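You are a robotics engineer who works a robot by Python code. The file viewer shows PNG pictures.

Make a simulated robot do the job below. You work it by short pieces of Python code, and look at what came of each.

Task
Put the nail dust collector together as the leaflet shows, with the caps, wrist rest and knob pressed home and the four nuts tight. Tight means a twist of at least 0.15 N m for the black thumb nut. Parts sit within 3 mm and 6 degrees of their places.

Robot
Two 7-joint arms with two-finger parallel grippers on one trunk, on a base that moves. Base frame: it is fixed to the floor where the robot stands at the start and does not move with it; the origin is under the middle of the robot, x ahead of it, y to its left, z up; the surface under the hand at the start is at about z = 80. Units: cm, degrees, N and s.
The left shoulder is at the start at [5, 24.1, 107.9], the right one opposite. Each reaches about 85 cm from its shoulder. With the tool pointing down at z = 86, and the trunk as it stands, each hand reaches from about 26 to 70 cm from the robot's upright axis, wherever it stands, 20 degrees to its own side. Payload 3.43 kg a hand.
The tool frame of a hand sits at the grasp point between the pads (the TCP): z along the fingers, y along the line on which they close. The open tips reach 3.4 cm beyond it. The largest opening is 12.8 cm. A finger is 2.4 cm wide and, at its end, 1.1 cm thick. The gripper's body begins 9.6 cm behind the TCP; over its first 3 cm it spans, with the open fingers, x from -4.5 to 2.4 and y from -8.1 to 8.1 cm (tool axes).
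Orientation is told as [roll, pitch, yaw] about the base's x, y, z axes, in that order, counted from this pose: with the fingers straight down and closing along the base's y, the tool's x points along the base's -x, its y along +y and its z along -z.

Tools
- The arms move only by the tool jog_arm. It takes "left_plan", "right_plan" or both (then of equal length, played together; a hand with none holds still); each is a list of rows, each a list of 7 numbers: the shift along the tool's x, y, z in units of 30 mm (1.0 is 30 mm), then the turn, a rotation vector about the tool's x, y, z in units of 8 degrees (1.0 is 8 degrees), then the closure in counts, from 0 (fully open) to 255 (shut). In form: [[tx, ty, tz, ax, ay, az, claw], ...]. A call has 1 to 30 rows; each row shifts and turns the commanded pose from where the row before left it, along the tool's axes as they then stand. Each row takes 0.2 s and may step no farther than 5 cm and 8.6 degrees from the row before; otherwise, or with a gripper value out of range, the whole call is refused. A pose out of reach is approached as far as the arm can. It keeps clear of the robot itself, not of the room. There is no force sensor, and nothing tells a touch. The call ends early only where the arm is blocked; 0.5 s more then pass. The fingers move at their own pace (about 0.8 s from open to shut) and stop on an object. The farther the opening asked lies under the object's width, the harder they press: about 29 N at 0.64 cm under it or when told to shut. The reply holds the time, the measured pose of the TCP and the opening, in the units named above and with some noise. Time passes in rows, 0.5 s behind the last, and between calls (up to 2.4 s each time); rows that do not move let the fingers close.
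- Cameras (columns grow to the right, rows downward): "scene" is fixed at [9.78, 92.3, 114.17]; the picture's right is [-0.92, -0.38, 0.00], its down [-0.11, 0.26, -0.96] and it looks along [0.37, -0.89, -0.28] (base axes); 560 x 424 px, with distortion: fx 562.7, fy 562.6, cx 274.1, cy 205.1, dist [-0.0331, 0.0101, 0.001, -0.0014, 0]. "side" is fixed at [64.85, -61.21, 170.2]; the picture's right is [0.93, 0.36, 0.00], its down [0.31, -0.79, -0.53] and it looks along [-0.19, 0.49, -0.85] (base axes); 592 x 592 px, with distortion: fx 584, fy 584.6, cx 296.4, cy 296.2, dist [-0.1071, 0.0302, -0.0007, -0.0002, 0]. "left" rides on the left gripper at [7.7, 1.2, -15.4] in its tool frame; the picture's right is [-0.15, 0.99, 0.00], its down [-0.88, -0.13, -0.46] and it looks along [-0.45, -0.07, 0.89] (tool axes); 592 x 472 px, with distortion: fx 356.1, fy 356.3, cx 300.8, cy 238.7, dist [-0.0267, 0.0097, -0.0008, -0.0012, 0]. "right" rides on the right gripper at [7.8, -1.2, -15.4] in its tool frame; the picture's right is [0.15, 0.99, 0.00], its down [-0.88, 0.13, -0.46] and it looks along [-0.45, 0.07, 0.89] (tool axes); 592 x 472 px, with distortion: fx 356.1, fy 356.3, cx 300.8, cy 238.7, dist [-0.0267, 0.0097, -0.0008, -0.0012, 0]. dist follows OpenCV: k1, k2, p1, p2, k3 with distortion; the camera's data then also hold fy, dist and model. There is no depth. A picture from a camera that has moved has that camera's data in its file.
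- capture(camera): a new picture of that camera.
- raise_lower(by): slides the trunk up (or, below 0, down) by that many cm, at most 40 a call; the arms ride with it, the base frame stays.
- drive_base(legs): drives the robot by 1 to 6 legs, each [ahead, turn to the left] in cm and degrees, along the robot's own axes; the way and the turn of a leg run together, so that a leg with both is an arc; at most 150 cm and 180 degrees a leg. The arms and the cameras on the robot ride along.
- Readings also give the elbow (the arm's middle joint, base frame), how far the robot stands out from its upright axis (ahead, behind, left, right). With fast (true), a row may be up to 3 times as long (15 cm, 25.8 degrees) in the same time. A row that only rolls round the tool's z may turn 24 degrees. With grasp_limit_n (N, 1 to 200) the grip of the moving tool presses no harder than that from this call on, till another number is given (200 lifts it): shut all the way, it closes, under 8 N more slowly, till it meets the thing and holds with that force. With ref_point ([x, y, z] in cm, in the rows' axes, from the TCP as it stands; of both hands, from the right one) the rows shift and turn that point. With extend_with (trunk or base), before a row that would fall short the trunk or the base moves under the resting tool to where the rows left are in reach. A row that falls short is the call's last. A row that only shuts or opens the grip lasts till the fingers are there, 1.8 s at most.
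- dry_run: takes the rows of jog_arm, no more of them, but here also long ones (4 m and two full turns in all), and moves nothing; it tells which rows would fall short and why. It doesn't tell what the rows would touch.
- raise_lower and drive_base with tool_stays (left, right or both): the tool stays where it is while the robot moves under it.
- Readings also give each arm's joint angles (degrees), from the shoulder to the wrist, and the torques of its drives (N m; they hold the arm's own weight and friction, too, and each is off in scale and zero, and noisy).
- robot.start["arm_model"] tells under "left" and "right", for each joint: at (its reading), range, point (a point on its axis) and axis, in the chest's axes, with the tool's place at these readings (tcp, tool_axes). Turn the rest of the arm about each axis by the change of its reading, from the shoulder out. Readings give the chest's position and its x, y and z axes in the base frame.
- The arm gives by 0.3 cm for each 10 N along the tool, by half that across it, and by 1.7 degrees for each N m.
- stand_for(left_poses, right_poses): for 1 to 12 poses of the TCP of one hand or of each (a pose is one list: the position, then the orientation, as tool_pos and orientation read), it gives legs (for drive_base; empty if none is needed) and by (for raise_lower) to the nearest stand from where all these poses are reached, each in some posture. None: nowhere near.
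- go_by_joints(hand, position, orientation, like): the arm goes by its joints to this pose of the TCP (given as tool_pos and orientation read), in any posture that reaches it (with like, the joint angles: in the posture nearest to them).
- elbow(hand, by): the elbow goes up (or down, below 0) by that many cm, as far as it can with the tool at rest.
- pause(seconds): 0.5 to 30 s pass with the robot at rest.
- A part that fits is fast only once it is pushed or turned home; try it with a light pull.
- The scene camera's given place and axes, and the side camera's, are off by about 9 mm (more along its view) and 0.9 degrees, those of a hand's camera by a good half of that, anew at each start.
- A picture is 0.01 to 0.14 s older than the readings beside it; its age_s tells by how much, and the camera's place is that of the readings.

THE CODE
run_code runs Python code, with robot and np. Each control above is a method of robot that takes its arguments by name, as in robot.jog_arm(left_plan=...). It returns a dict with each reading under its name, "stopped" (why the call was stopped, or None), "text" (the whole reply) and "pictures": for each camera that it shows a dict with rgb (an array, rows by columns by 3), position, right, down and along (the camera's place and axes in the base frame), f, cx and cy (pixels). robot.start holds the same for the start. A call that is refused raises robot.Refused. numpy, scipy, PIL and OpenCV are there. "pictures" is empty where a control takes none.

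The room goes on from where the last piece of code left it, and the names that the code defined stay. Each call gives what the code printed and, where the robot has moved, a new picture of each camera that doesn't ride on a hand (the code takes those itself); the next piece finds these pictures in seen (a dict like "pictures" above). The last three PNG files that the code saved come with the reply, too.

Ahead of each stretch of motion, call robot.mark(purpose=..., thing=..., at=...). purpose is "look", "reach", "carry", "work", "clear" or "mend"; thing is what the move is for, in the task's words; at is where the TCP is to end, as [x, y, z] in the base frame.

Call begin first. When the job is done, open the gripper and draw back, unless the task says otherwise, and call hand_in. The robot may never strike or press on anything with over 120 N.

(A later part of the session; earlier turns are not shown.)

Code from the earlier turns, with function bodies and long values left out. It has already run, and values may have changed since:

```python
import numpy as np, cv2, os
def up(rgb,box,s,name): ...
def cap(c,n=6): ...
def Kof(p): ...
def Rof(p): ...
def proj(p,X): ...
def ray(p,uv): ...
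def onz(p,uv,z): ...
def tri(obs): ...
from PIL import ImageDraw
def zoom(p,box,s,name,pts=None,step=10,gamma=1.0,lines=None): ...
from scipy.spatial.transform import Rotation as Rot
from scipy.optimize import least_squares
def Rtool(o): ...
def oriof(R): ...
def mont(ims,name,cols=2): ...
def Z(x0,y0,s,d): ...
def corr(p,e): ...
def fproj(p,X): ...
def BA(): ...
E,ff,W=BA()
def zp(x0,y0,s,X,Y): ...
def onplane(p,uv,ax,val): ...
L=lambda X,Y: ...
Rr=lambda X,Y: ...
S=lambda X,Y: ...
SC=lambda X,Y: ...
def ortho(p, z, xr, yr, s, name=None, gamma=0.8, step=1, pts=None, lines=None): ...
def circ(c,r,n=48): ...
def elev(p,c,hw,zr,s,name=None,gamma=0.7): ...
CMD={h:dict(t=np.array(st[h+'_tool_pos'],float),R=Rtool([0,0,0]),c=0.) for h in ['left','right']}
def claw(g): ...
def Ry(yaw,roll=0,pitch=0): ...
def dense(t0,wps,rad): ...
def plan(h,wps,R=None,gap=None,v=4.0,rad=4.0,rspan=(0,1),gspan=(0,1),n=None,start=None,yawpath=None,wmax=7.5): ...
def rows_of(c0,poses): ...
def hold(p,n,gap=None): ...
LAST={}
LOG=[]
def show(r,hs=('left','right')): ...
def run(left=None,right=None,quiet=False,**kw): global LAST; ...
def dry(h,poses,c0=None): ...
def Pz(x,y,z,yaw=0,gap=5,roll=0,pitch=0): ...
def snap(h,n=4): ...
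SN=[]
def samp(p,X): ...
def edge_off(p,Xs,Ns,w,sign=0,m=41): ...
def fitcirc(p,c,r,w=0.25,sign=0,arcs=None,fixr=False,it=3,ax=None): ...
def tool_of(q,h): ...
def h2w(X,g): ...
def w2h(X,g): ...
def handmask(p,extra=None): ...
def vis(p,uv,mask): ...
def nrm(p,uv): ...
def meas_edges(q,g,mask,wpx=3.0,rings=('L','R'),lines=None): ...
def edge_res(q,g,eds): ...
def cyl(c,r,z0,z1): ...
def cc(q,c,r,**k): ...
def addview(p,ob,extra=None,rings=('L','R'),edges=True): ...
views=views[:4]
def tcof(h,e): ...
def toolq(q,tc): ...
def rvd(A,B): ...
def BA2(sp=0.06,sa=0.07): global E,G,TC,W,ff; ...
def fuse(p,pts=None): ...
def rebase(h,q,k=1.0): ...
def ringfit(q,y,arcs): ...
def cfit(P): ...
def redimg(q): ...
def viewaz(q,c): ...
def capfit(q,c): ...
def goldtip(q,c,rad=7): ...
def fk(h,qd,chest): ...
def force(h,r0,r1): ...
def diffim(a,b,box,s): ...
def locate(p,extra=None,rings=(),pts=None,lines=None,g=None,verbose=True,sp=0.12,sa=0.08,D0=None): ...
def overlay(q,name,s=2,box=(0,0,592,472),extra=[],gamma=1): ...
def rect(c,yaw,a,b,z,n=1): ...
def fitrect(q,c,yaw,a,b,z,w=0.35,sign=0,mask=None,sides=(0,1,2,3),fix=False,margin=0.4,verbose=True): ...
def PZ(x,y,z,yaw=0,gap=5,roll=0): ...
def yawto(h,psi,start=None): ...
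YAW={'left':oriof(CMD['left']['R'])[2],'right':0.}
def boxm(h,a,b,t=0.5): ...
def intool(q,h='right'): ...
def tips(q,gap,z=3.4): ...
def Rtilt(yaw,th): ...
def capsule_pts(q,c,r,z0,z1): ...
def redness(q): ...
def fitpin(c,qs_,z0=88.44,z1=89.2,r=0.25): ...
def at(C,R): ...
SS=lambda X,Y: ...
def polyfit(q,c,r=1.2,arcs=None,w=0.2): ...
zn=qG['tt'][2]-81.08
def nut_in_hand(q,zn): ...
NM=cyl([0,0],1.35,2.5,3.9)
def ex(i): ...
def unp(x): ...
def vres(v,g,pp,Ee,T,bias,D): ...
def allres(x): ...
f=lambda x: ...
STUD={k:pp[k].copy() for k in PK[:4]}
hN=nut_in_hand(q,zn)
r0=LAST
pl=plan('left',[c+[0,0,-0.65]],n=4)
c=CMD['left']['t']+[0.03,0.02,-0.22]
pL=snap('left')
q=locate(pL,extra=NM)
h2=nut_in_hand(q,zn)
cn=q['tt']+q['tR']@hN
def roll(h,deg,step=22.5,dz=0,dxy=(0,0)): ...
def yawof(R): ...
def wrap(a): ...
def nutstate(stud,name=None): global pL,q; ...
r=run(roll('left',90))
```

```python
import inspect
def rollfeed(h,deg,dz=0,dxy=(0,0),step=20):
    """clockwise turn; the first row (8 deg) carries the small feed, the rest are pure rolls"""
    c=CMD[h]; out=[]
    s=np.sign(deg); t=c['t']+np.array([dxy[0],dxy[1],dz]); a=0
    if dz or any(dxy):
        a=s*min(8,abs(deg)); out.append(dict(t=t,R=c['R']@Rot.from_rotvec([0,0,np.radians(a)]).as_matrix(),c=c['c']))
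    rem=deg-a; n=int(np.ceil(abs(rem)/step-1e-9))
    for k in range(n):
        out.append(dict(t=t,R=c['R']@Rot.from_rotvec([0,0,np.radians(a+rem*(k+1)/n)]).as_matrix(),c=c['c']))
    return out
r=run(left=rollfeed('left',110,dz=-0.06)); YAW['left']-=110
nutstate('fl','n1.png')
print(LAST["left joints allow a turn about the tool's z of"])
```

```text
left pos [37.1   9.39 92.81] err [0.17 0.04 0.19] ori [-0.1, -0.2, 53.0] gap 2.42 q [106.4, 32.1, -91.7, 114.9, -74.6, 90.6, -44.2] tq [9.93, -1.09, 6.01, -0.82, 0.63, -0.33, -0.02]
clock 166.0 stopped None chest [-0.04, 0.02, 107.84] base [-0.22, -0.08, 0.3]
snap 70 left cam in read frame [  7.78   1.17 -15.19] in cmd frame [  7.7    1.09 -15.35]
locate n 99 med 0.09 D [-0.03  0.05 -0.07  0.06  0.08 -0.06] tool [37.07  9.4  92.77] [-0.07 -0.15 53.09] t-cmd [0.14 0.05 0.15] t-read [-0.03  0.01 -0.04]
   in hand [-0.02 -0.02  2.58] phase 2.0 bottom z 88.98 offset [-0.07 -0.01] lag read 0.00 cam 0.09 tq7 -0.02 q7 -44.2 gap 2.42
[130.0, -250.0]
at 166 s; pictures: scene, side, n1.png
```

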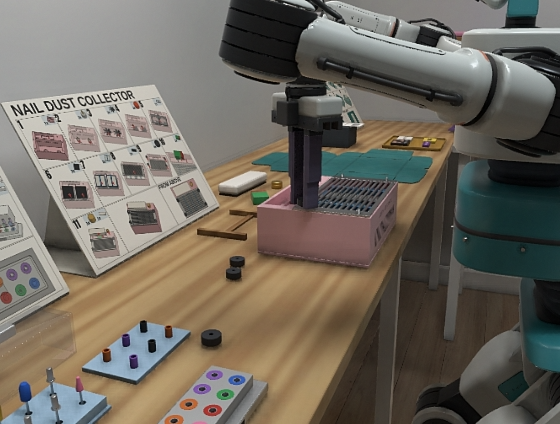

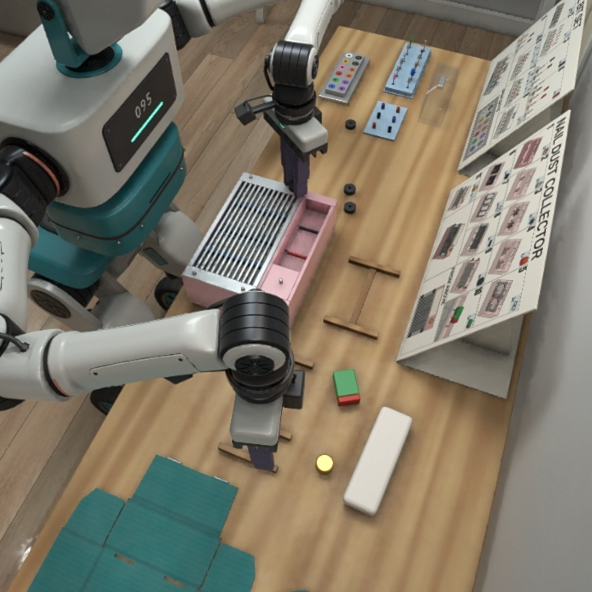

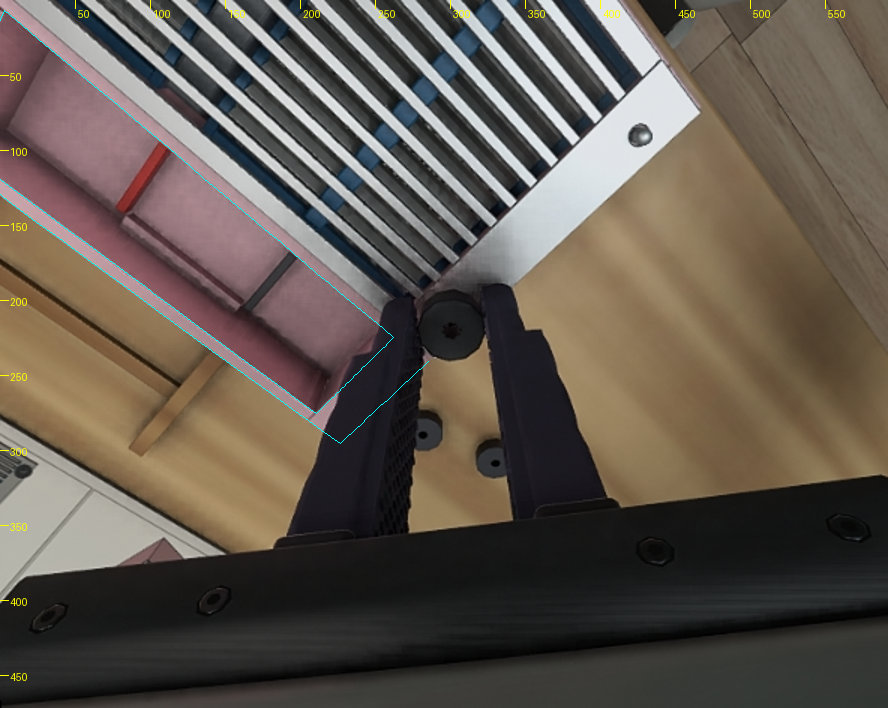

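```python
r=run(left=rollfeed('left',120,dz=-0.10,dxy=(-0.03,0))); YAW['left']-=120
nutstate('fl','n1.png')
print(LAST["left joints allow a turn about the tool's z of"])
```

```text
left pos [36.91  9.22 92.62] err [ 0.01 -0.13  0.1 ] ori [0.2, -0.2, -66.6] gap 2.42 q [98.5, 31.9, -83.7, 115.2, -79.0, 96.4, -162.3] tq [10.93, 0.52, 5.06, -0.3, 0.11, 0.46, -0.02]
clock 167.8 stopped None chest [-0.05, 0.02, 108.17] base [-0.22, -0.08, 0.3]
snap 71 left cam in read frame [  7.82   1.2  -15.33] in cmd frame [  7.75   1.05 -15.41]
locate n 31 med 0.11 D [ 0.1  -0.03  0.03 -0.01 -0.06  0.07] tool [37.04  9.33 92.61] [  0.19  -0.21 -66.66] t-cmd [ 0.14 -0.03  0.09] t-read [ 0.13  0.11 -0.01]
   in hand [-0.08 -0.01  2.58] phase 2.0 bottom z 88.83 offset [-0.05  0.15] lag read 0.40 cam 0.34 tq7 -0.02 q7 -162.3 gap 2.42
[10.0, -360.0]
at 168 s; pictures: scene, side, n1.png
```

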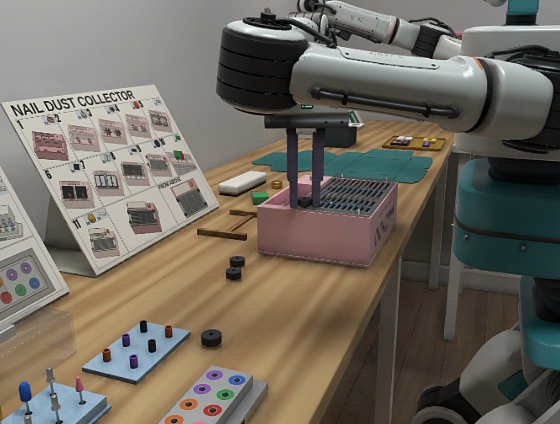

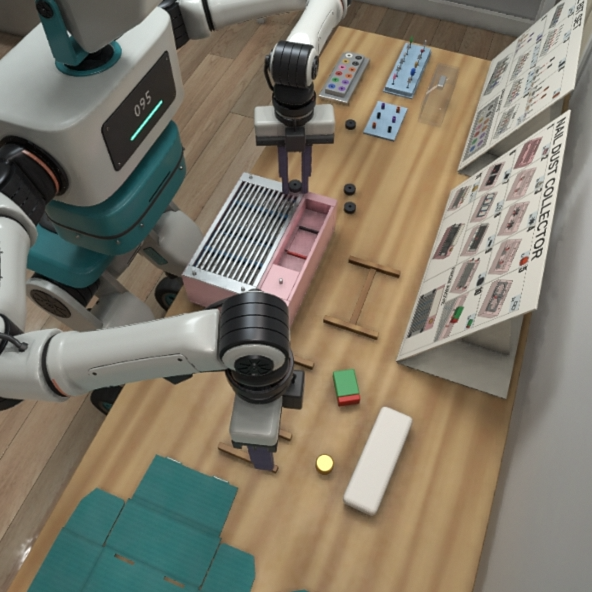

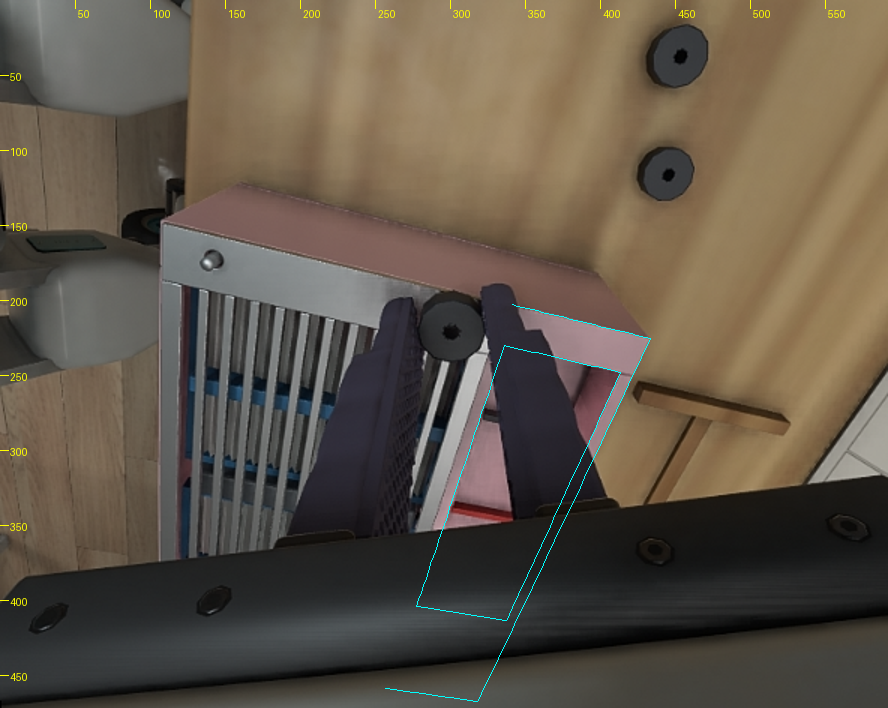

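```python
robot.mark(purpose='work',thing='first thumb nut',at=[37.0,9.4,92.55])
r=run(left=hold(CMD['left'],1,gap=3.5),quiet=True); print(r['clock'],r['left_finger_gap'])
r=run(left=roll('left',-180,step=22.5)); YAW['left']+=180
free7=[LAST['left_joint torques'][6]]
pL=snap('left'); q=locate(pL,extra=NM)
c,r_,e,f=fitcirc(q,[*STUD['fl'],90.03],0.28,sign=1,w=0.3); print('hole',c,r_,'tool',q['tt'])
print(polyfit(q,[c[0],c[1],90.03],w=0.15)[1:])
overlay(q,'n1.png',s=1.5)
```

```text
168.3 3.54
left pos [36.88  9.4  92.39] err [-0.02  0.05 -0.13] ori [0.2, -0.1, 113.3] gap 3.54 q [110.1, 31.9, -96.4, 115.0, -72.5, 86.9, 14.9] tq [13.14, 0.52, 7.41, -1.18, 0.08, 0.09, 0.0]
clock 170.4 stopped None chest [0.03, -0.09, 107.81] base [-0.22, -0.08, 0.3]
snap 72 left cam in read frame [  7.78   1.12 -15.4 ] in cmd frame [  7.76   1.02 -15.26]
locate n 82 med 0.17 D [-0.12 -0.07  0.05  0.02  0.06 -0.05] tool [37.01  9.38 92.41] [  0.21  -0.08 113.39] t-cmd [ 0.11  0.03 -0.11] t-read [ 0.13 -0.02  0.02]
hole [36.97  9.49 90.03] 0.31025152262285094 tool [37.01  9.38 92.41]
(np.float64(26.0), array([-0.  ,  0.05,  1.2 ]))
at 170 s; pictures: scene, side, n1.png
```

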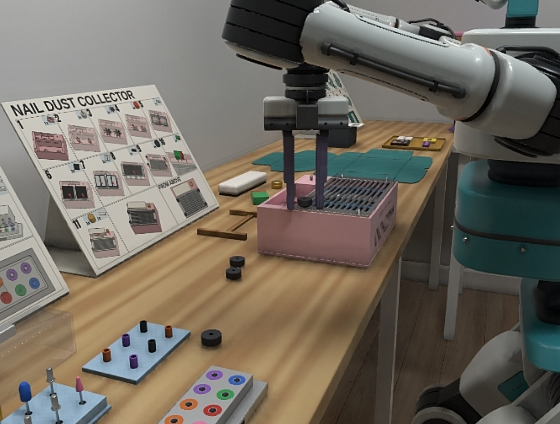

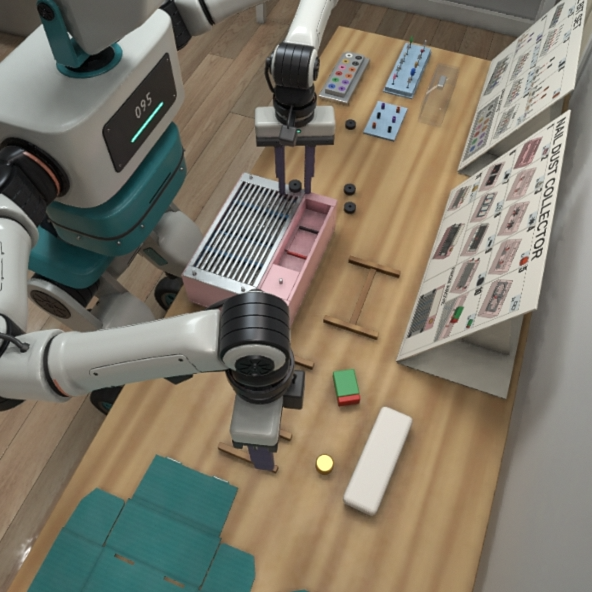

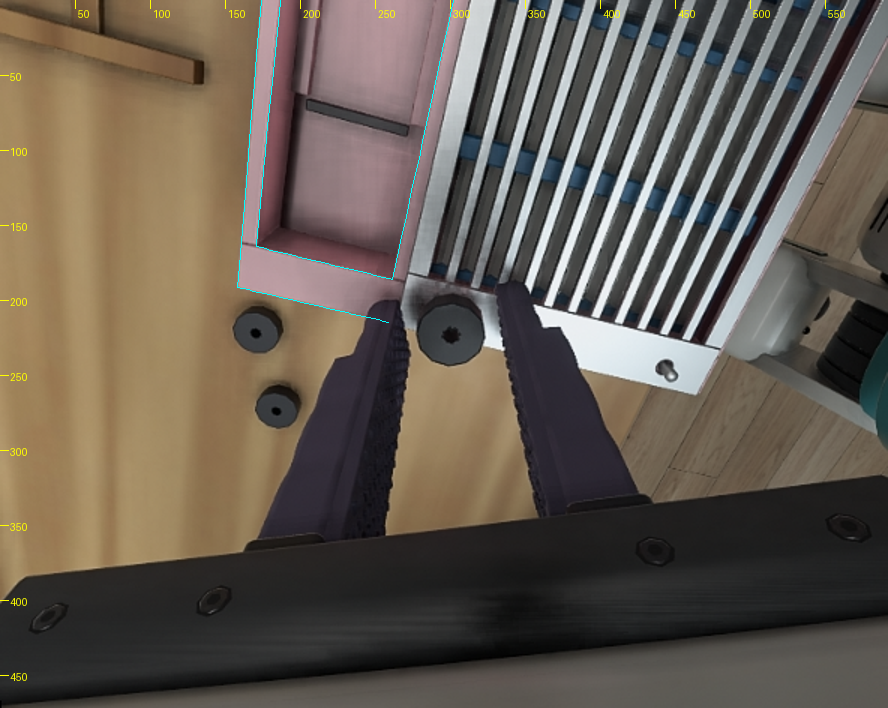

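```python
p=dict(CMD['left']); p['t']=p['t']+np.array([0.03,0.03,0.12]); p['c']=255.0
r=run(left=[p,p],grasp_limit_n=12); 
pL=snap('left'); q=locate(pL,extra=NM); zn=q['tt'][2]-90.03; print('zn',zn)
r=run(left=rollfeed('left',50,dz=-0.05,step=14)); YAW['left']-=50
nutstate('fl','n1.png')
```

```text
left pos [37.    9.53 92.52] err [ 0.07  0.15 -0.12] ori [0.2, -0.1, 112.8] gap 2.43 q [110.1, 31.9, -96.2, 114.9, -72.4, 87.1, 14.4] tq [13.38, 0.21, 7.31, -1.31, 0.12, -0.01, -0.06]
clock 171.5 stopped None chest [0.03, -0.09, 107.82] base [-0.22, -0.08, 0.3]
snap 73 left cam in read frame [  7.94   1.34 -15.25] in cmd frame [  7.85   1.19 -15.12]
locate n 83 med 0.2 D [-0.2   0.1   0.01  0.05  0.02  0.02] tool [37.04  9.43 92.5 ] [  0.21  -0.08 112.8 ] t-cmd [ 0.11  0.04 -0.14] t-read [ 0.04 -0.1  -0.02]
zn 2.466718783996413
left pos [36.85  9.42 92.52] err [-0.08  0.04 -0.07] ori [0.2, -0.1, 63.1] gap 2.42 q [106.1, 32.1, -92.1, 114.9, -74.8, 90.3, -34.3] tq [11.37, -0.96, 7.02, -1.62, 0.09, -0.01, -0.05]
clock 172.8 stopped None chest [-0.11, -0.06, 107.98] base [-0.22, -0.08, 0.3]
snap 74 left cam in read frame [  7.69   1.01 -15.34] in cmd frame [  7.72   1.03 -15.26]
locate n 97 med 0.1 D [-0.06  0.01  0.06  0.04 -0.03 -0.03] tool [37.07  9.42 92.51] [ 0.18 -0.09 63.06] t-cmd [ 0.14  0.04 -0.08] t-read [ 0.22  0.   -0.01]
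   in hand [-0.09  0.01  2.47] phase 3.0 bottom z 88.84 offset [-0.07 -0.11] lag read 0.10 cam 0.06 tq7 -0.05 q7 -34.3 gap 2.42
at 173 s; pictures: scene, side, n1.png
```

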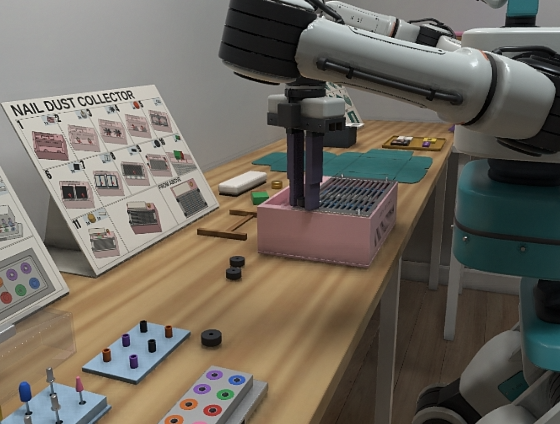

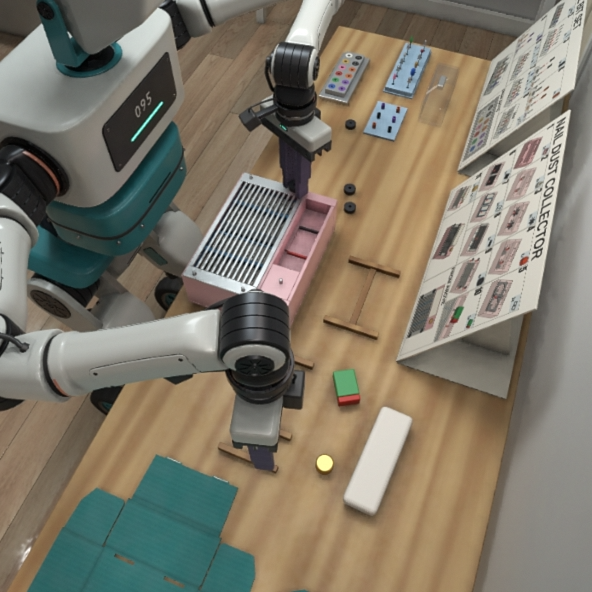

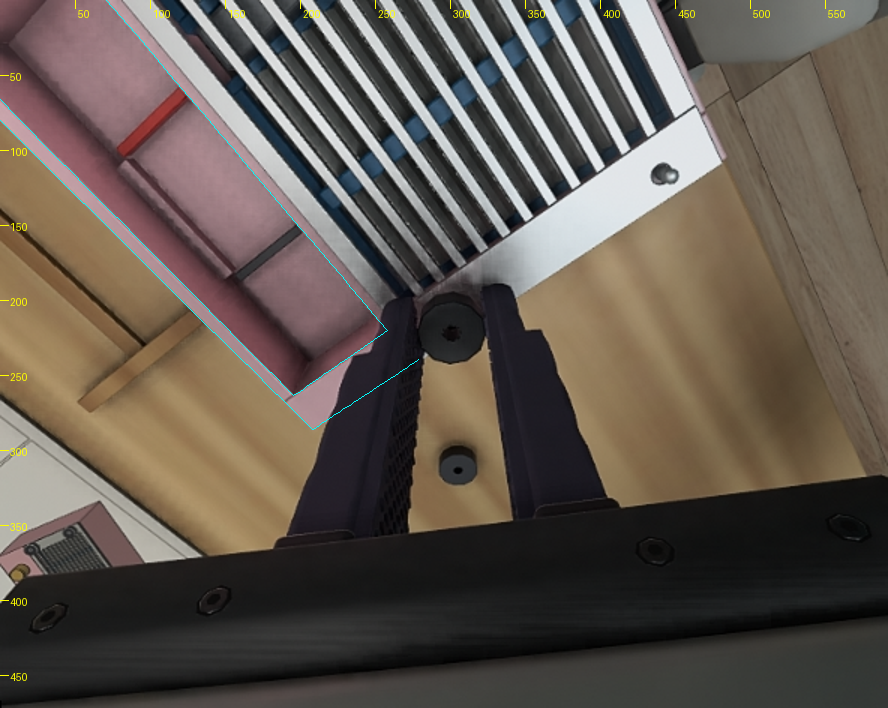

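```python
r=run(left=rollfeed('left',40,dz=-0.06,step=11)); YAW['left']-=40
nutstate('fl','n1.png')
```

```text
left pos [36.88  9.39 92.51] err [-0.05  0.01 -0.02] ori [0.1, -0.1, 23.1] gap 2.42 q [103.9, 32.0, -89.4, 114.8, -76.0, 92.4, -73.8] tq [11.25, 0.17, 6.82, -0.92, 0.16, 0.08, -0.03]
clock 174.0 stopped None chest [-0.08, 0.03, 107.79] base [-0.22, -0.08, 0.3]
snap 75 left cam in read frame [  7.59   1.07 -15.33] in cmd frame [  7.66   1.05 -15.3 ]
locate n 104 med 0.08 D [ 0.02 -0.06 -0.04 -0.03 -0.06  0.01] tool [37.02  9.38 92.55] [ 0.04 -0.13 23.06] t-cmd [ 0.09 -0.    0.02] t-read [ 0.14 -0.01  0.04]
   in hand [-0.1  -0.    2.47] phase 4.0 bottom z 88.89 offset [-0.08 -0.02] lag read 0.10 cam 0.06 tq7 -0.03 q7 -73.8 gap 2.42
at 174 s; pictures: scene, side, n1.png
```

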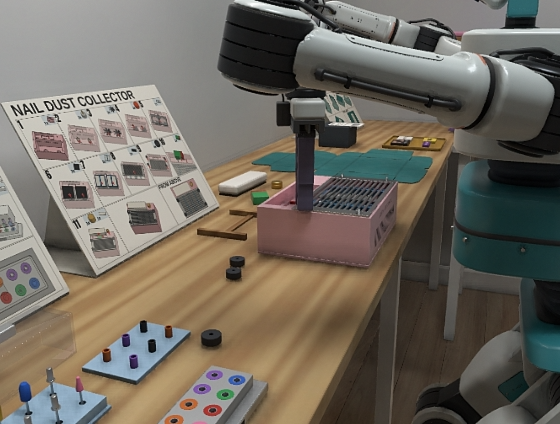

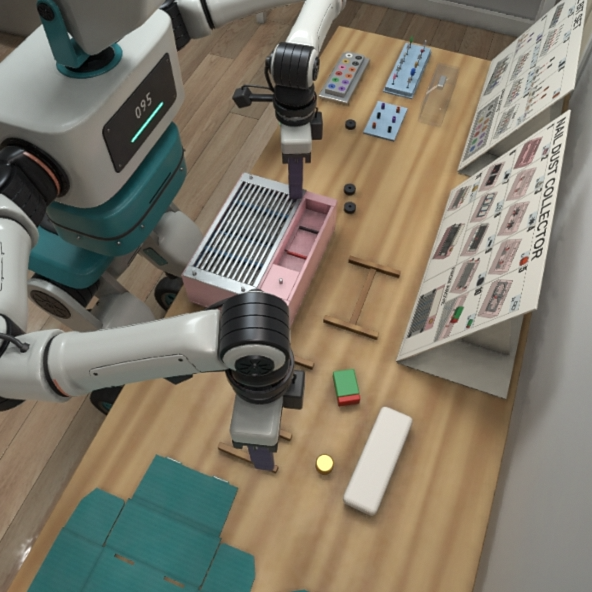

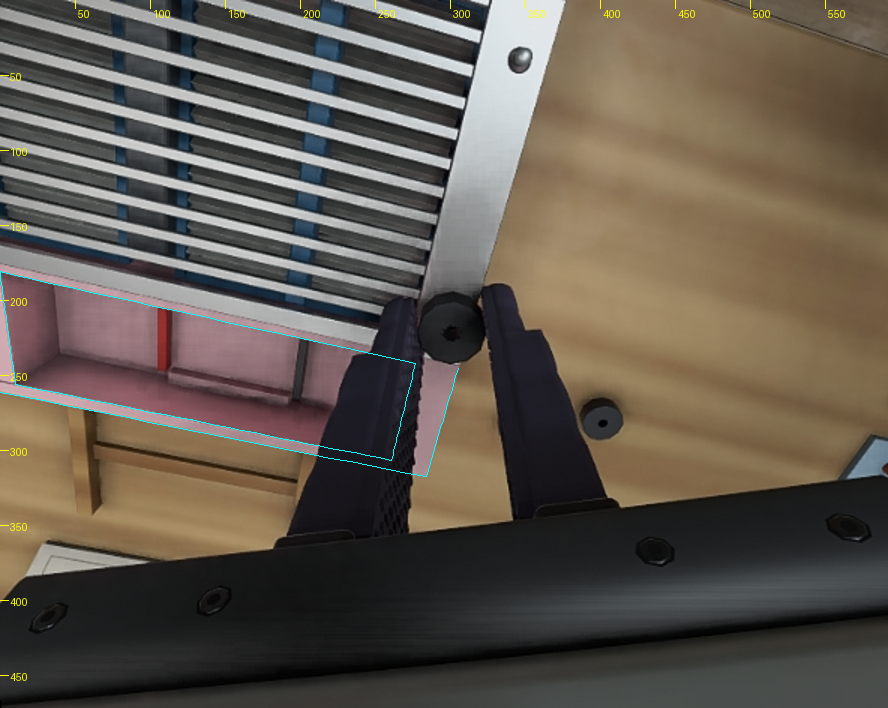

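```python
print(hN, len(SN), [list(l[0]['pictures'].keys()) for l in LOG[-8:]])
for i in range(62,len(SN)):
    p=SN[i]; print(i,p['cam'],p['rt'],oriof(p['rR']),p['cmd']['t'])
```

```text
[0.05 0.   2.58] 76 [[], [], [], [], [], [], [], []]
62 right [32.57 -2.53 92.11] [  0.   -0.1 -89.9] [32.52 -2.4  91.84]
63 left [45.13 26.71 85.14] [  -0.1    0.  -107.1] [45.   26.68 85.2 ]
64 left [44.85 26.53 83.62] [  -0.3    0.  -107. ] [44.87 26.68 83.74]
65 left [37.32  9.41 93.66] [  -0.2   -0.1 -107. ] [37.11  9.39 93.8 ]
66 left [36.93  9.31 93.36] [   0.    0. -107.] [36.95  9.34 93.55]
67 left [36.94  9.28 92.96] [   0.    0. -107.] [36.9   9.33 92.9 ]
68 left [36.94  9.29 92.96] [   0.    -0.1 -107. ] [36.93  9.35 92.68]
69 left [36.85  9.49 92.88] [ -0.1  -0.1 163.2] [36.93  9.35 92.68]
70 left [37.1   9.39 92.81] [-0.1 -0.2 53. ] [36.93  9.35 92.62]
71 left [36.91  9.22 92.62] [  0.2  -0.2 -66.6] [36.9   9.35 92.52]
72 left [36.88  9.4  92.39] [  0.2  -0.1 113.3] [36.9   9.35 92.52]
73 left [37.    9.53 92.52] [  0.2  -0.1 112.8] [36.93  9.38 92.64]
74 left [36.85  9.42 92.52] [ 0.2 -0.1 63.1] [36.93  9.38 92.59]
75 left [36.88  9.39 92.51] [ 0.1 -0.1 23.1] [36.93  9.38 92.53]
at 174 s; pictures: none, as the robot has not moved
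```

```python
ims=[]
for i in range(64,76):
    p=SN[i]; im=zoom(p,(270,180,335,250),5,None,gamma=0.5,step=10); ImageDraw.Draw(im).text((150,330),str(i),fill=(255,0,0)); ims.append(im)
    it=intool(p,'left')
    c,r_,e,f=fitcirc(it,[0,0,-2.58],0.28,sign=1,w=0.3)
    pf=polyfit(it,[c[0],c[1],-2.58],arcs=[(-60,60)],w=0.2)
    c2,r2,e2,f2=fitcirc(it,[c[0],c[1],-2.58],1.215,arcs=[(-60,60)],w=0.2,fixr=True)
    c3,r3,e3,f3=fitcirc(it,[c[0],c[1],-3.78],1.215,arcs=[(130,230)],w=0.25,fixr=True)
    print(i,'hole',c[:2],round(r_,3),'far edge',c2[:2],round(e2,3),'near bottom',c3[:2],round(e3,3),'phase',pf[1])
mont(ims,'a.png',cols=4)
S=cap('scene',12); qs=dict(views[0]['q']); qs['rgb']=S['rgb']
elev(qs,[37.03,9.4],4,(86,94),100,'b.png')
```

```text
64 hole [-0.05  0.  ] 0.291 far edge [-0.04  0.02] 0.009 near bottom [ 0.02 -0.  ] 0.01 phase 0.0
65 hole [-0.05  0.  ] 0.294 far edge [-0.05  0.02] 0.01 near bottom [ 0.01 -0.09] 0.016 phase 1.0
66 hole [-0.05  0.  ] 0.295 far edge [-0.05  0.01] 0.012 near bottom [ 0.01 -0.09] 0.014 phase 0.0
67 hole [-0.05  0.  ] 0.297 far edge [-0.04  0.01] 0.012 near bottom [ 0.02 -0.  ] 0.014 phase 0.0
68 hole [-0.05  0.  ] 0.295 far edge [-0.04  0.01] 0.012 near bottom [ 0.02 -0.01] 0.014 phase 0.0
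69 hole [-0.02 -0.01] 0.307 far edge [-0.01 -0.  ] 0.01 near bottom [ 0.04 -0.  ] 0.01 phase 0.0
70 hole [ 0.02 -0.02] 0.31 far edge [0.04 0.01] 0.009 near bottom [ 0.09 -0.01] 0.009 phase 2.0
71 hole [ 0.08 -0.01] 0.296 far edge [0.09 0.  ] 0.02 near bottom [ 0.12 -0.02] 0.015 phase 2.0
72 hole [ 0.2  -0.03] 0.312 far edge [ 0.25 -0.05] 0.01 near bottom [ 0.23 -0.04] 0.012 phase 2.0
73 hole [0.14 0.  ] 0.305 far edge [ 0.17 -0.01] 0.013 near bottom [ 0.18 -0.02] 0.013 phase 3.0
74 hole [ 0.14 -0.  ] 0.308 far edge [ 0.17 -0.01] 0.014 near bottom [ 0.18 -0.03] 0.012 phase 3.0
75 hole [ 0.15 -0.01] 0.298 far edge [ 0.16 -0.  ] 0.014 near bottom [ 0.18 -0.02] 0.014 phase 4.0
at 174 s; pictures: a.png, b.png
```

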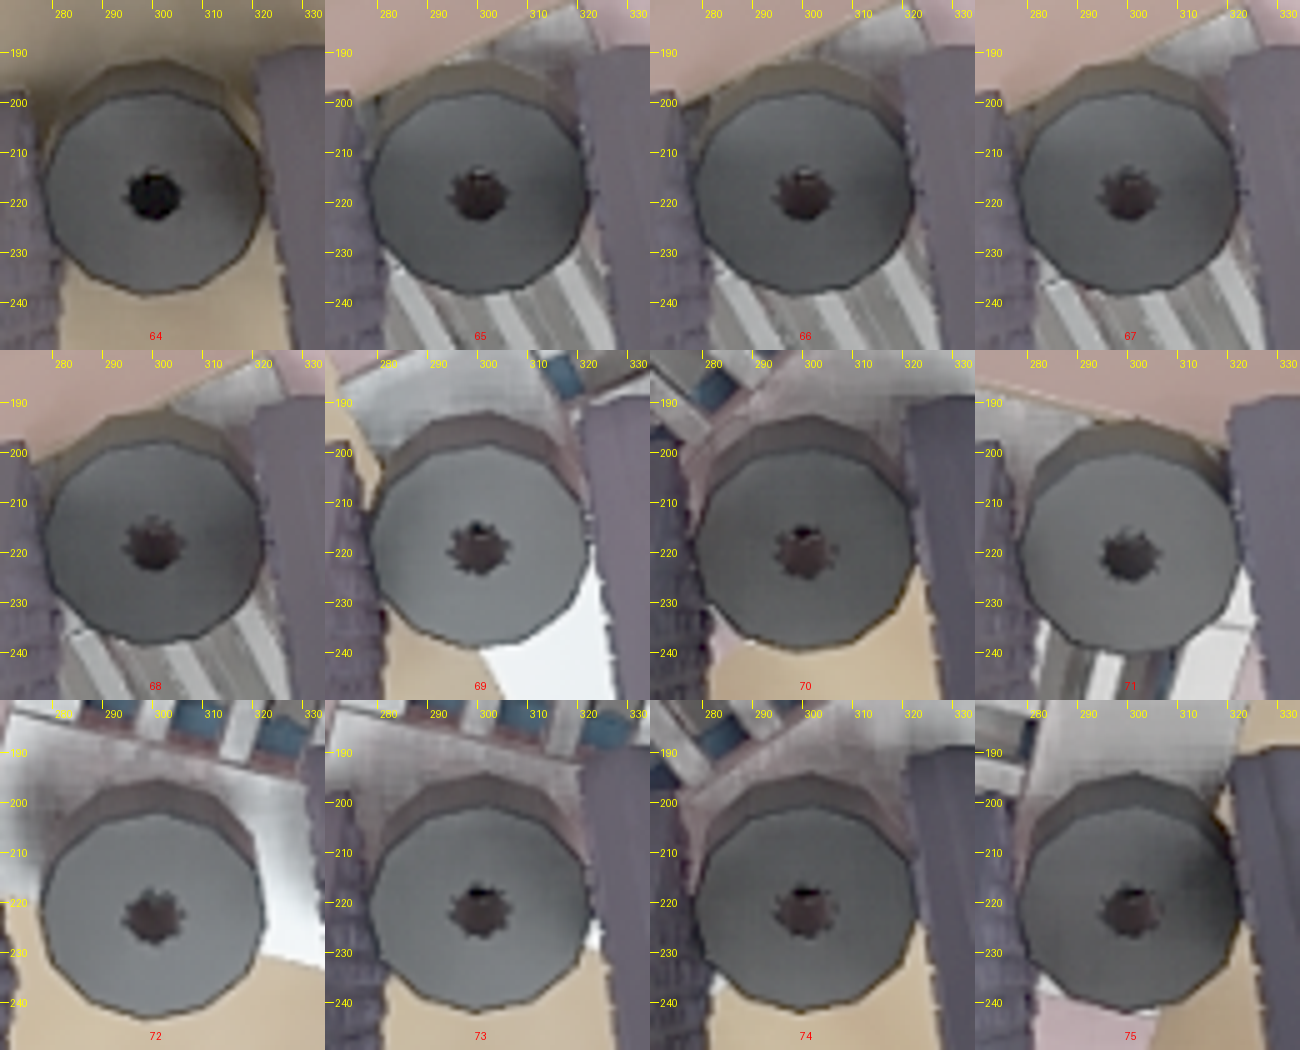

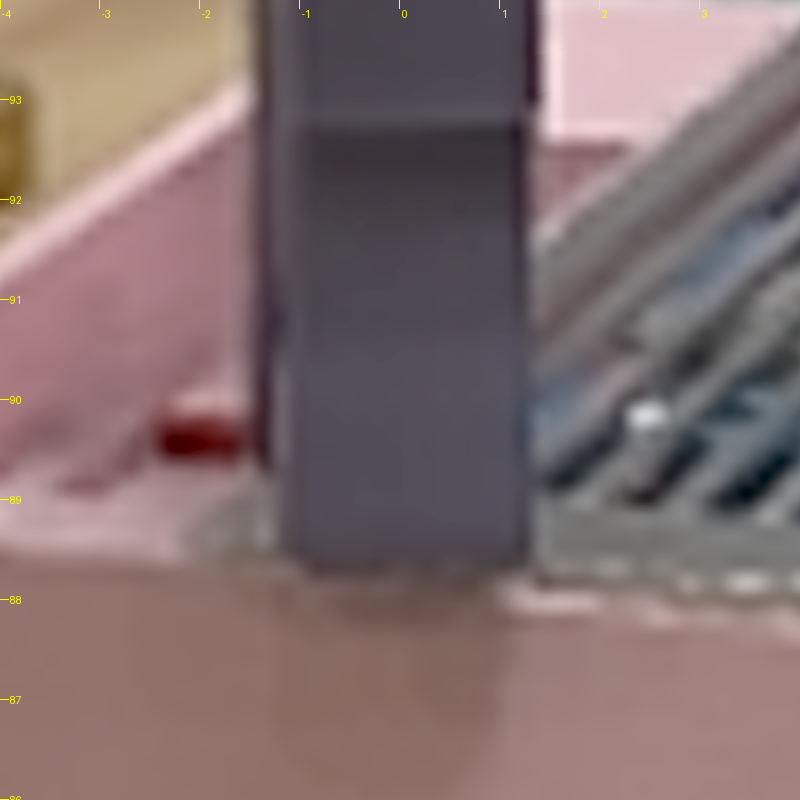

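```python
r=run(left=rollfeed('left',90,step=15)); YAW['left']-=90
nutstate('fl',None)
S1=cap('scene',16); qs=dict(views[0]['q']); qs['rgb']=S1['rgb']
elev(qs,[37.03,9.4],4,(86,94),100,'b.png')
a=SN[71]; b=SN[-1]
mont([zoom(p,(230,160,370,280),5,None,gamma=0.6) for p in (a,b)],'a.png')
```

```text
left pos [36.92  9.31 92.51] err [-0.01 -0.07 -0.02] ori [-0.1, -0.2, -67.1] gap 2.42 q [98.1, 31.9, -82.8, 115.0, -78.8, 97.0, -162.8] tq [12.13, 0.85, 5.99, -0.09, 0.13, 0.76, -0.01]
clock 175.5 stopped None chest [0.04, -0.04, 107.68] base [-0.22, -0.08, 0.3]
snap 76 left cam in read frame [  7.81   1.11 -15.24] in cmd frame [  7.8    1.12 -15.19]
locate n 31 med 0.19 D [ 0.15  0.03 -0.02 -0.04 -0.01 -0.04] tool [37.04  9.36 92.48] [ -0.11  -0.24 -67.06] t-cmd [ 0.11 -0.03 -0.05] t-read [ 0.12  0.05 -0.03]
   in hand [-0.09  0.01  2.47] phase 29.0 bottom z 88.81 offset [-0.05  0.13] lag read -0.10 cam -0.06 tq7 -0.01 q7 -162.8 gap 2.42
at 175 s; pictures: scene, side, b.png, a.png
```

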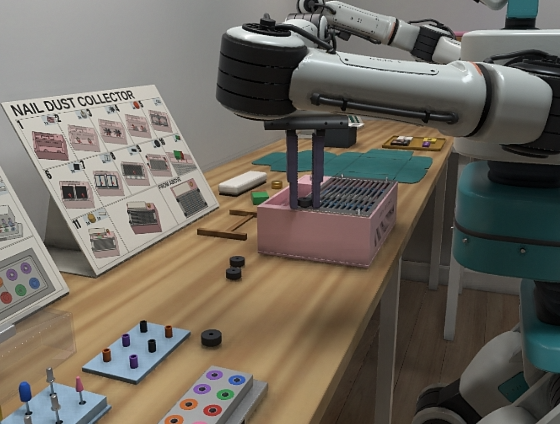

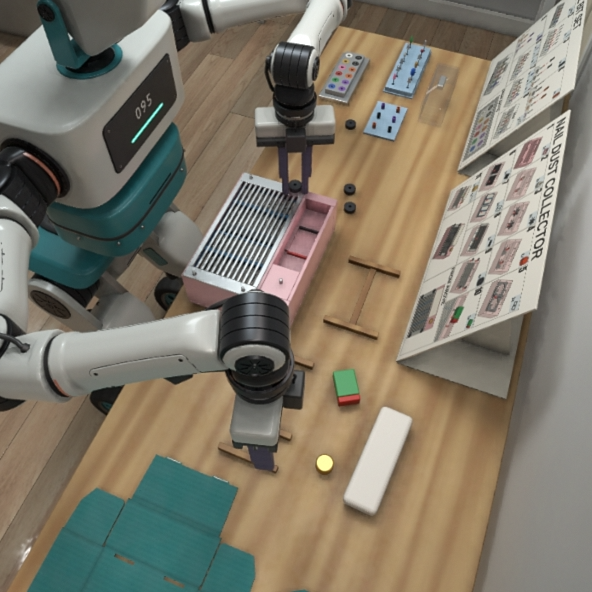

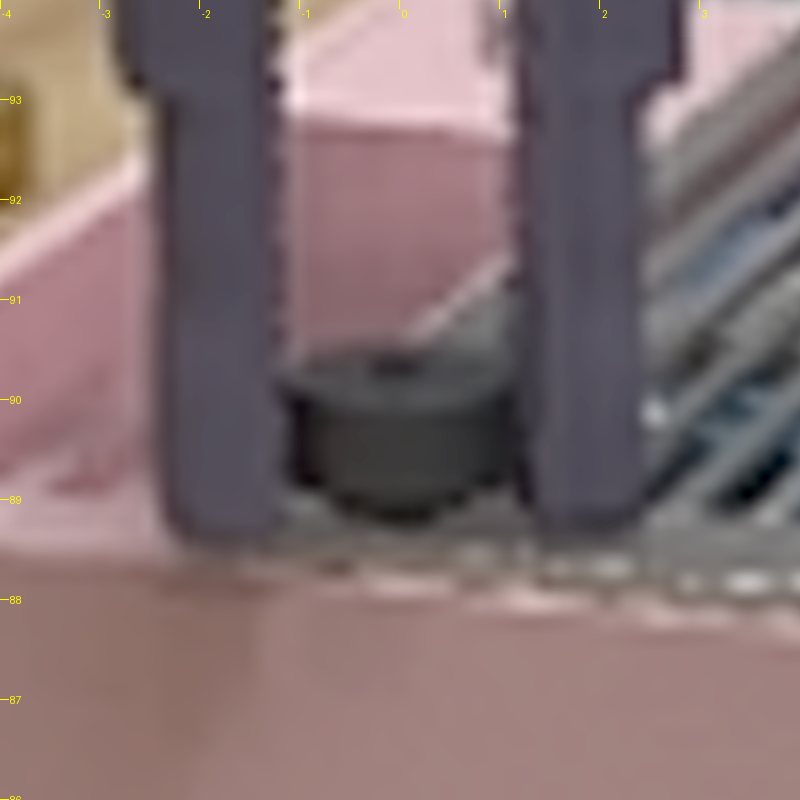

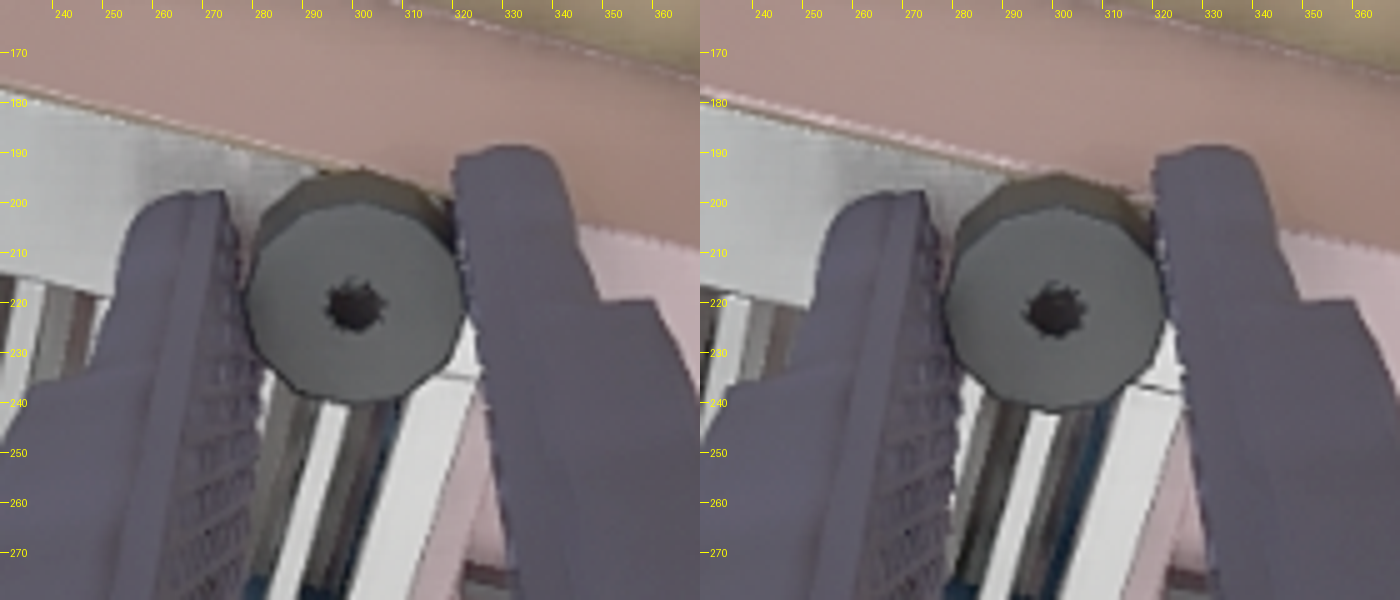

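```python
import io,contextlib
def quiet(f,*a,**k):
    with contextlib.redirect_stdout(io.StringIO()): return f(*a,**k)
qa=quiet(locate,SN[71],extra=NM); qb=quiet(locate,SN[76],extra=NM)
def relreg(qa,pb,qb,pts,it=2):
    """pose of picture b that best matches picture a on given 3D surface points"""
    ma=handmask(qa,NM); mb=handmask(pb,NM)
    def ok(q,m,X):
        uv=fproj(q,X); u=np.round(uv).astype(int)
        k=(u[:,0]>3)&(u[:,0]<588)&(u[:,1]>3)&(u[:,1]<468)
        k[k]&=~(m[u[k,1],u[k,0]]>0)
        return k
    k=ok(qa,ma,pts)&ok(qb,mb,pts); X=pts[k]
    from scipy.ndimage import gaussian_filter,map_coordinates
    def prep(q):
        g=q['rgb'].astype(float).mean(2); return gaussian_filter(g,0.8)-gaussian_filter(g,4)
    A,B=prep(qa),prep(pb)
    uv=fproj(qa,X); Ia=map_coordinates(A,[uv[:,1],uv[:,0]],order=1)
    def res(D):
        uv=fproj(corr(pb,E['left']+D),X); return np.r_[(map_coordinates(B,[uv[:,1],uv[:,0]],order=1)-Ia)/4,(D-qb['D'])/0.05]
    s=least_squares(res,qb['D'],loss='soft_l1',x_scale=0.05,diff_step=None)
    q=corr(pb,E['left']+s.x); q['tR'],q['tt']=tool_of(q,'left'); print('reg',k.sum(),np.abs(s.fun).mean(),s.x-qb['D'])
    return q
xs,ys=np.meshgrid(np.arange(26.1,39.0,0.07),np.arange(4,10.3,0.07)); P1=np.c_[xs.ravel(),ys.ravel(),0*xs.ravel()+88.74]
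xs,ys=np.meshgrid(np.arange(39.1,45.2,0.07),np.arange(8.3,10.5,0.07)); P2=np.c_[xs.ravel(),ys.ravel(),0*xs.ravel()+88.43]
qb2=relreg(qa,SN[76],qb,np.r_[P1,P2])
for q_ in (qa,qb2):
    c,r_,e,f=fitcirc(q_,[*STUD['fl'],90.3],0.29,sign=1,w=0.25)
    c2=fitcirc(q_,c,1.215,arcs=[(-67-50,-67+50)],w=0.2,fixr=True)[0]
    c3=fitcirc(q_,c,1.215,arcs=[(113-50,113+50)],w=0.15,fixr=True)[0]
    u=np.array([np.cos(np.radians(-67)),np.sin(np.radians(-67))])
    print(np.round([(x[:2]-STUD['fl'])@u for x in (c,c2,c3)],3).tolist(),c,q_['tt'])
```

```text
reg 11709 0.8757827802102618 [-0.18 -0.2   0.02  0.45 -0.28 -0.1 ]
[0.038, 0.026, 0.09] [37.04  9.37 90.3 ] [37.04  9.33 92.61]
[-0.056, -0.067, -0.001] [36.96  9.43 90.3 ] [36.94  9.39 92.43]
at 175 s; pictures: none, as the robot has not moved
```

```python
def ring(c,r,z): 
    a=np.radians(np.arange(0,361,10.)); return np.c_[c[0]+r*np.cos(a),c[1]+r*np.sin(a),0*a+z]
uv=fproj(qs,np.array([[37.03,9.4,89.5]]))[0]
L=[fproj(qs,ring(STUD['fl'],1.22,z)) for z in (88.74,)]
L2=[fproj(qs,np.array([[26,10.26,88.43],[45.11,10.26,88.43]])),fproj(qs,np.array([[*STUD['nl'],88.74],[*STUD['nl'],89.55]]))]
ims=[zoom(qs,(uv[0]-20,uv[1]-15,uv[0]+80,uv[1]+25),13,None,gamma=0.6),zoom(qs,(uv[0]-20,uv[1]-15,uv[0]+80,uv[1]+25),13,None,gamma=0.6,lines=L+L2)]
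mont(ims,'a.png',cols=1)
mont([elev(qs,[38.6,39.58],2.5,(78.5,82.5),130),elev(qs,[44.72,20.79],2.5,(78.5,82.5),130),elev(qs,STUD['nl'],2.5,(87.5,91.5),130),elev(qs,STUD['fl'],2.5,(87.5,91.5),130)],'b.png')
```

```text
at 175 s; pictures: a.png, b.png
```

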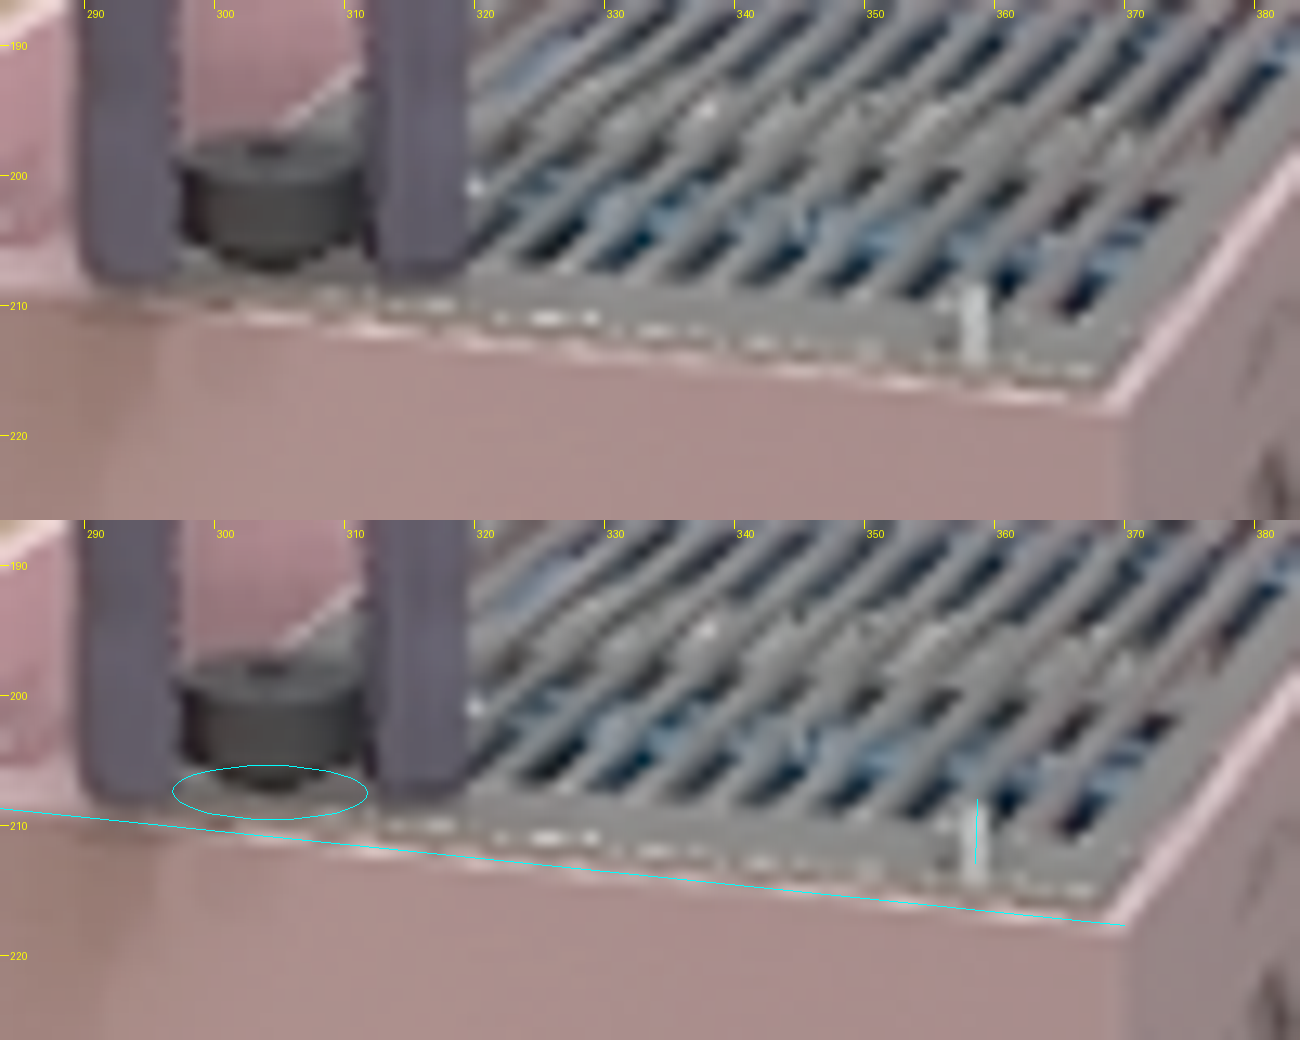

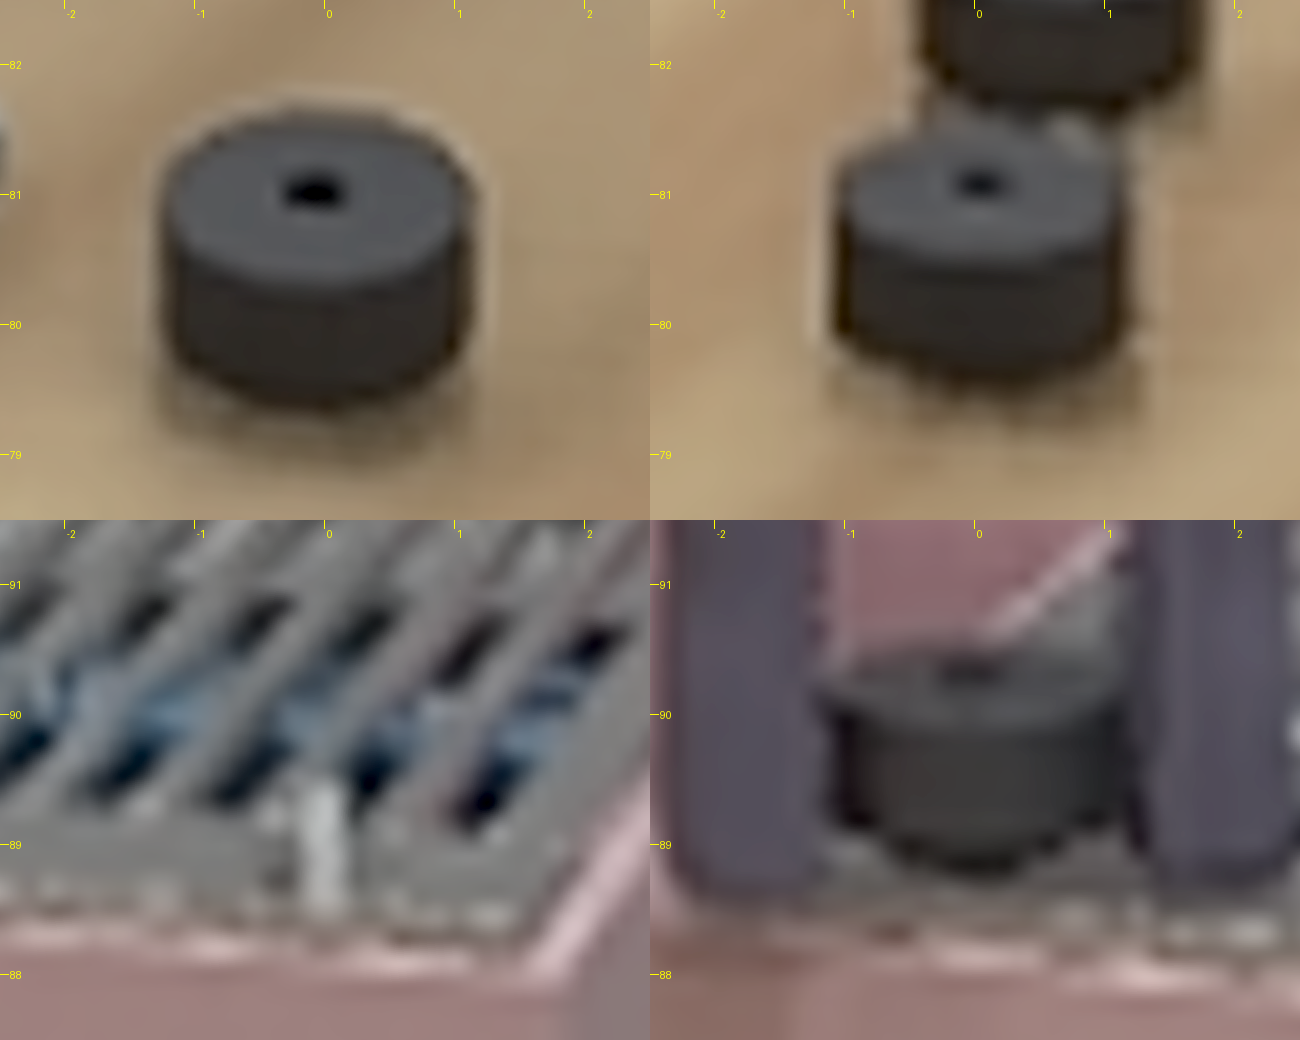

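```python
robot.mark(purpose='work',thing='first thumb nut (light pull to check the thread)',at=[37.0,9.4,92.8])
r0_=LAST
p=dict(CMD['left']); p['t']=p['t']+np.array([0,0,0.28])
r=run(left=[p]); print('force',force('left',r0_,r))
pL=snap('left'); it=intool(pL,'left'); print('hole in hand',fitcirc(it,[0.1,0,-2.58],0.28,sign=1,w=0.3)[0], 'before',fitcirc(intool(SN[76],'left'),[0.1,0,-2.58],0.28,sign=1,w=0.3)[0])
S2=cap('scene',16); qs2=dict(views[0]['q']); qs2['rgb']=S2['rgb']
mont([elev(x,STUD['fl'],3.5,(87.5,94),100) for x in (qs,qs2)],'b.png')
```

```text
left pos [36.92  9.31 92.51] err [-0.01 -0.07 -0.3 ] ori [-0.1, -0.2, -67.1] gap 2.42 q [98.2, 31.9, -82.8, 115.1, -78.8, 97.0, -162.8] tq [14.9, 0.1, 8.01, -1.01, 0.33, 1.03, 0.05]
clock 175.8 stopped None chest [0.07, -0.04, 107.67] base [-0.22, -0.08, 0.3]
force [ 0.82 -0.94 -8.32]
snap 77 left cam in read frame [  7.81   1.11 -15.24] in cmd frame [  7.8    1.12 -14.91]
hole in hand [ 0.14  0.   -2.58] before [ 0.14  0.   -2.58]
at 176 s; pictures: scene, side, b.png
```

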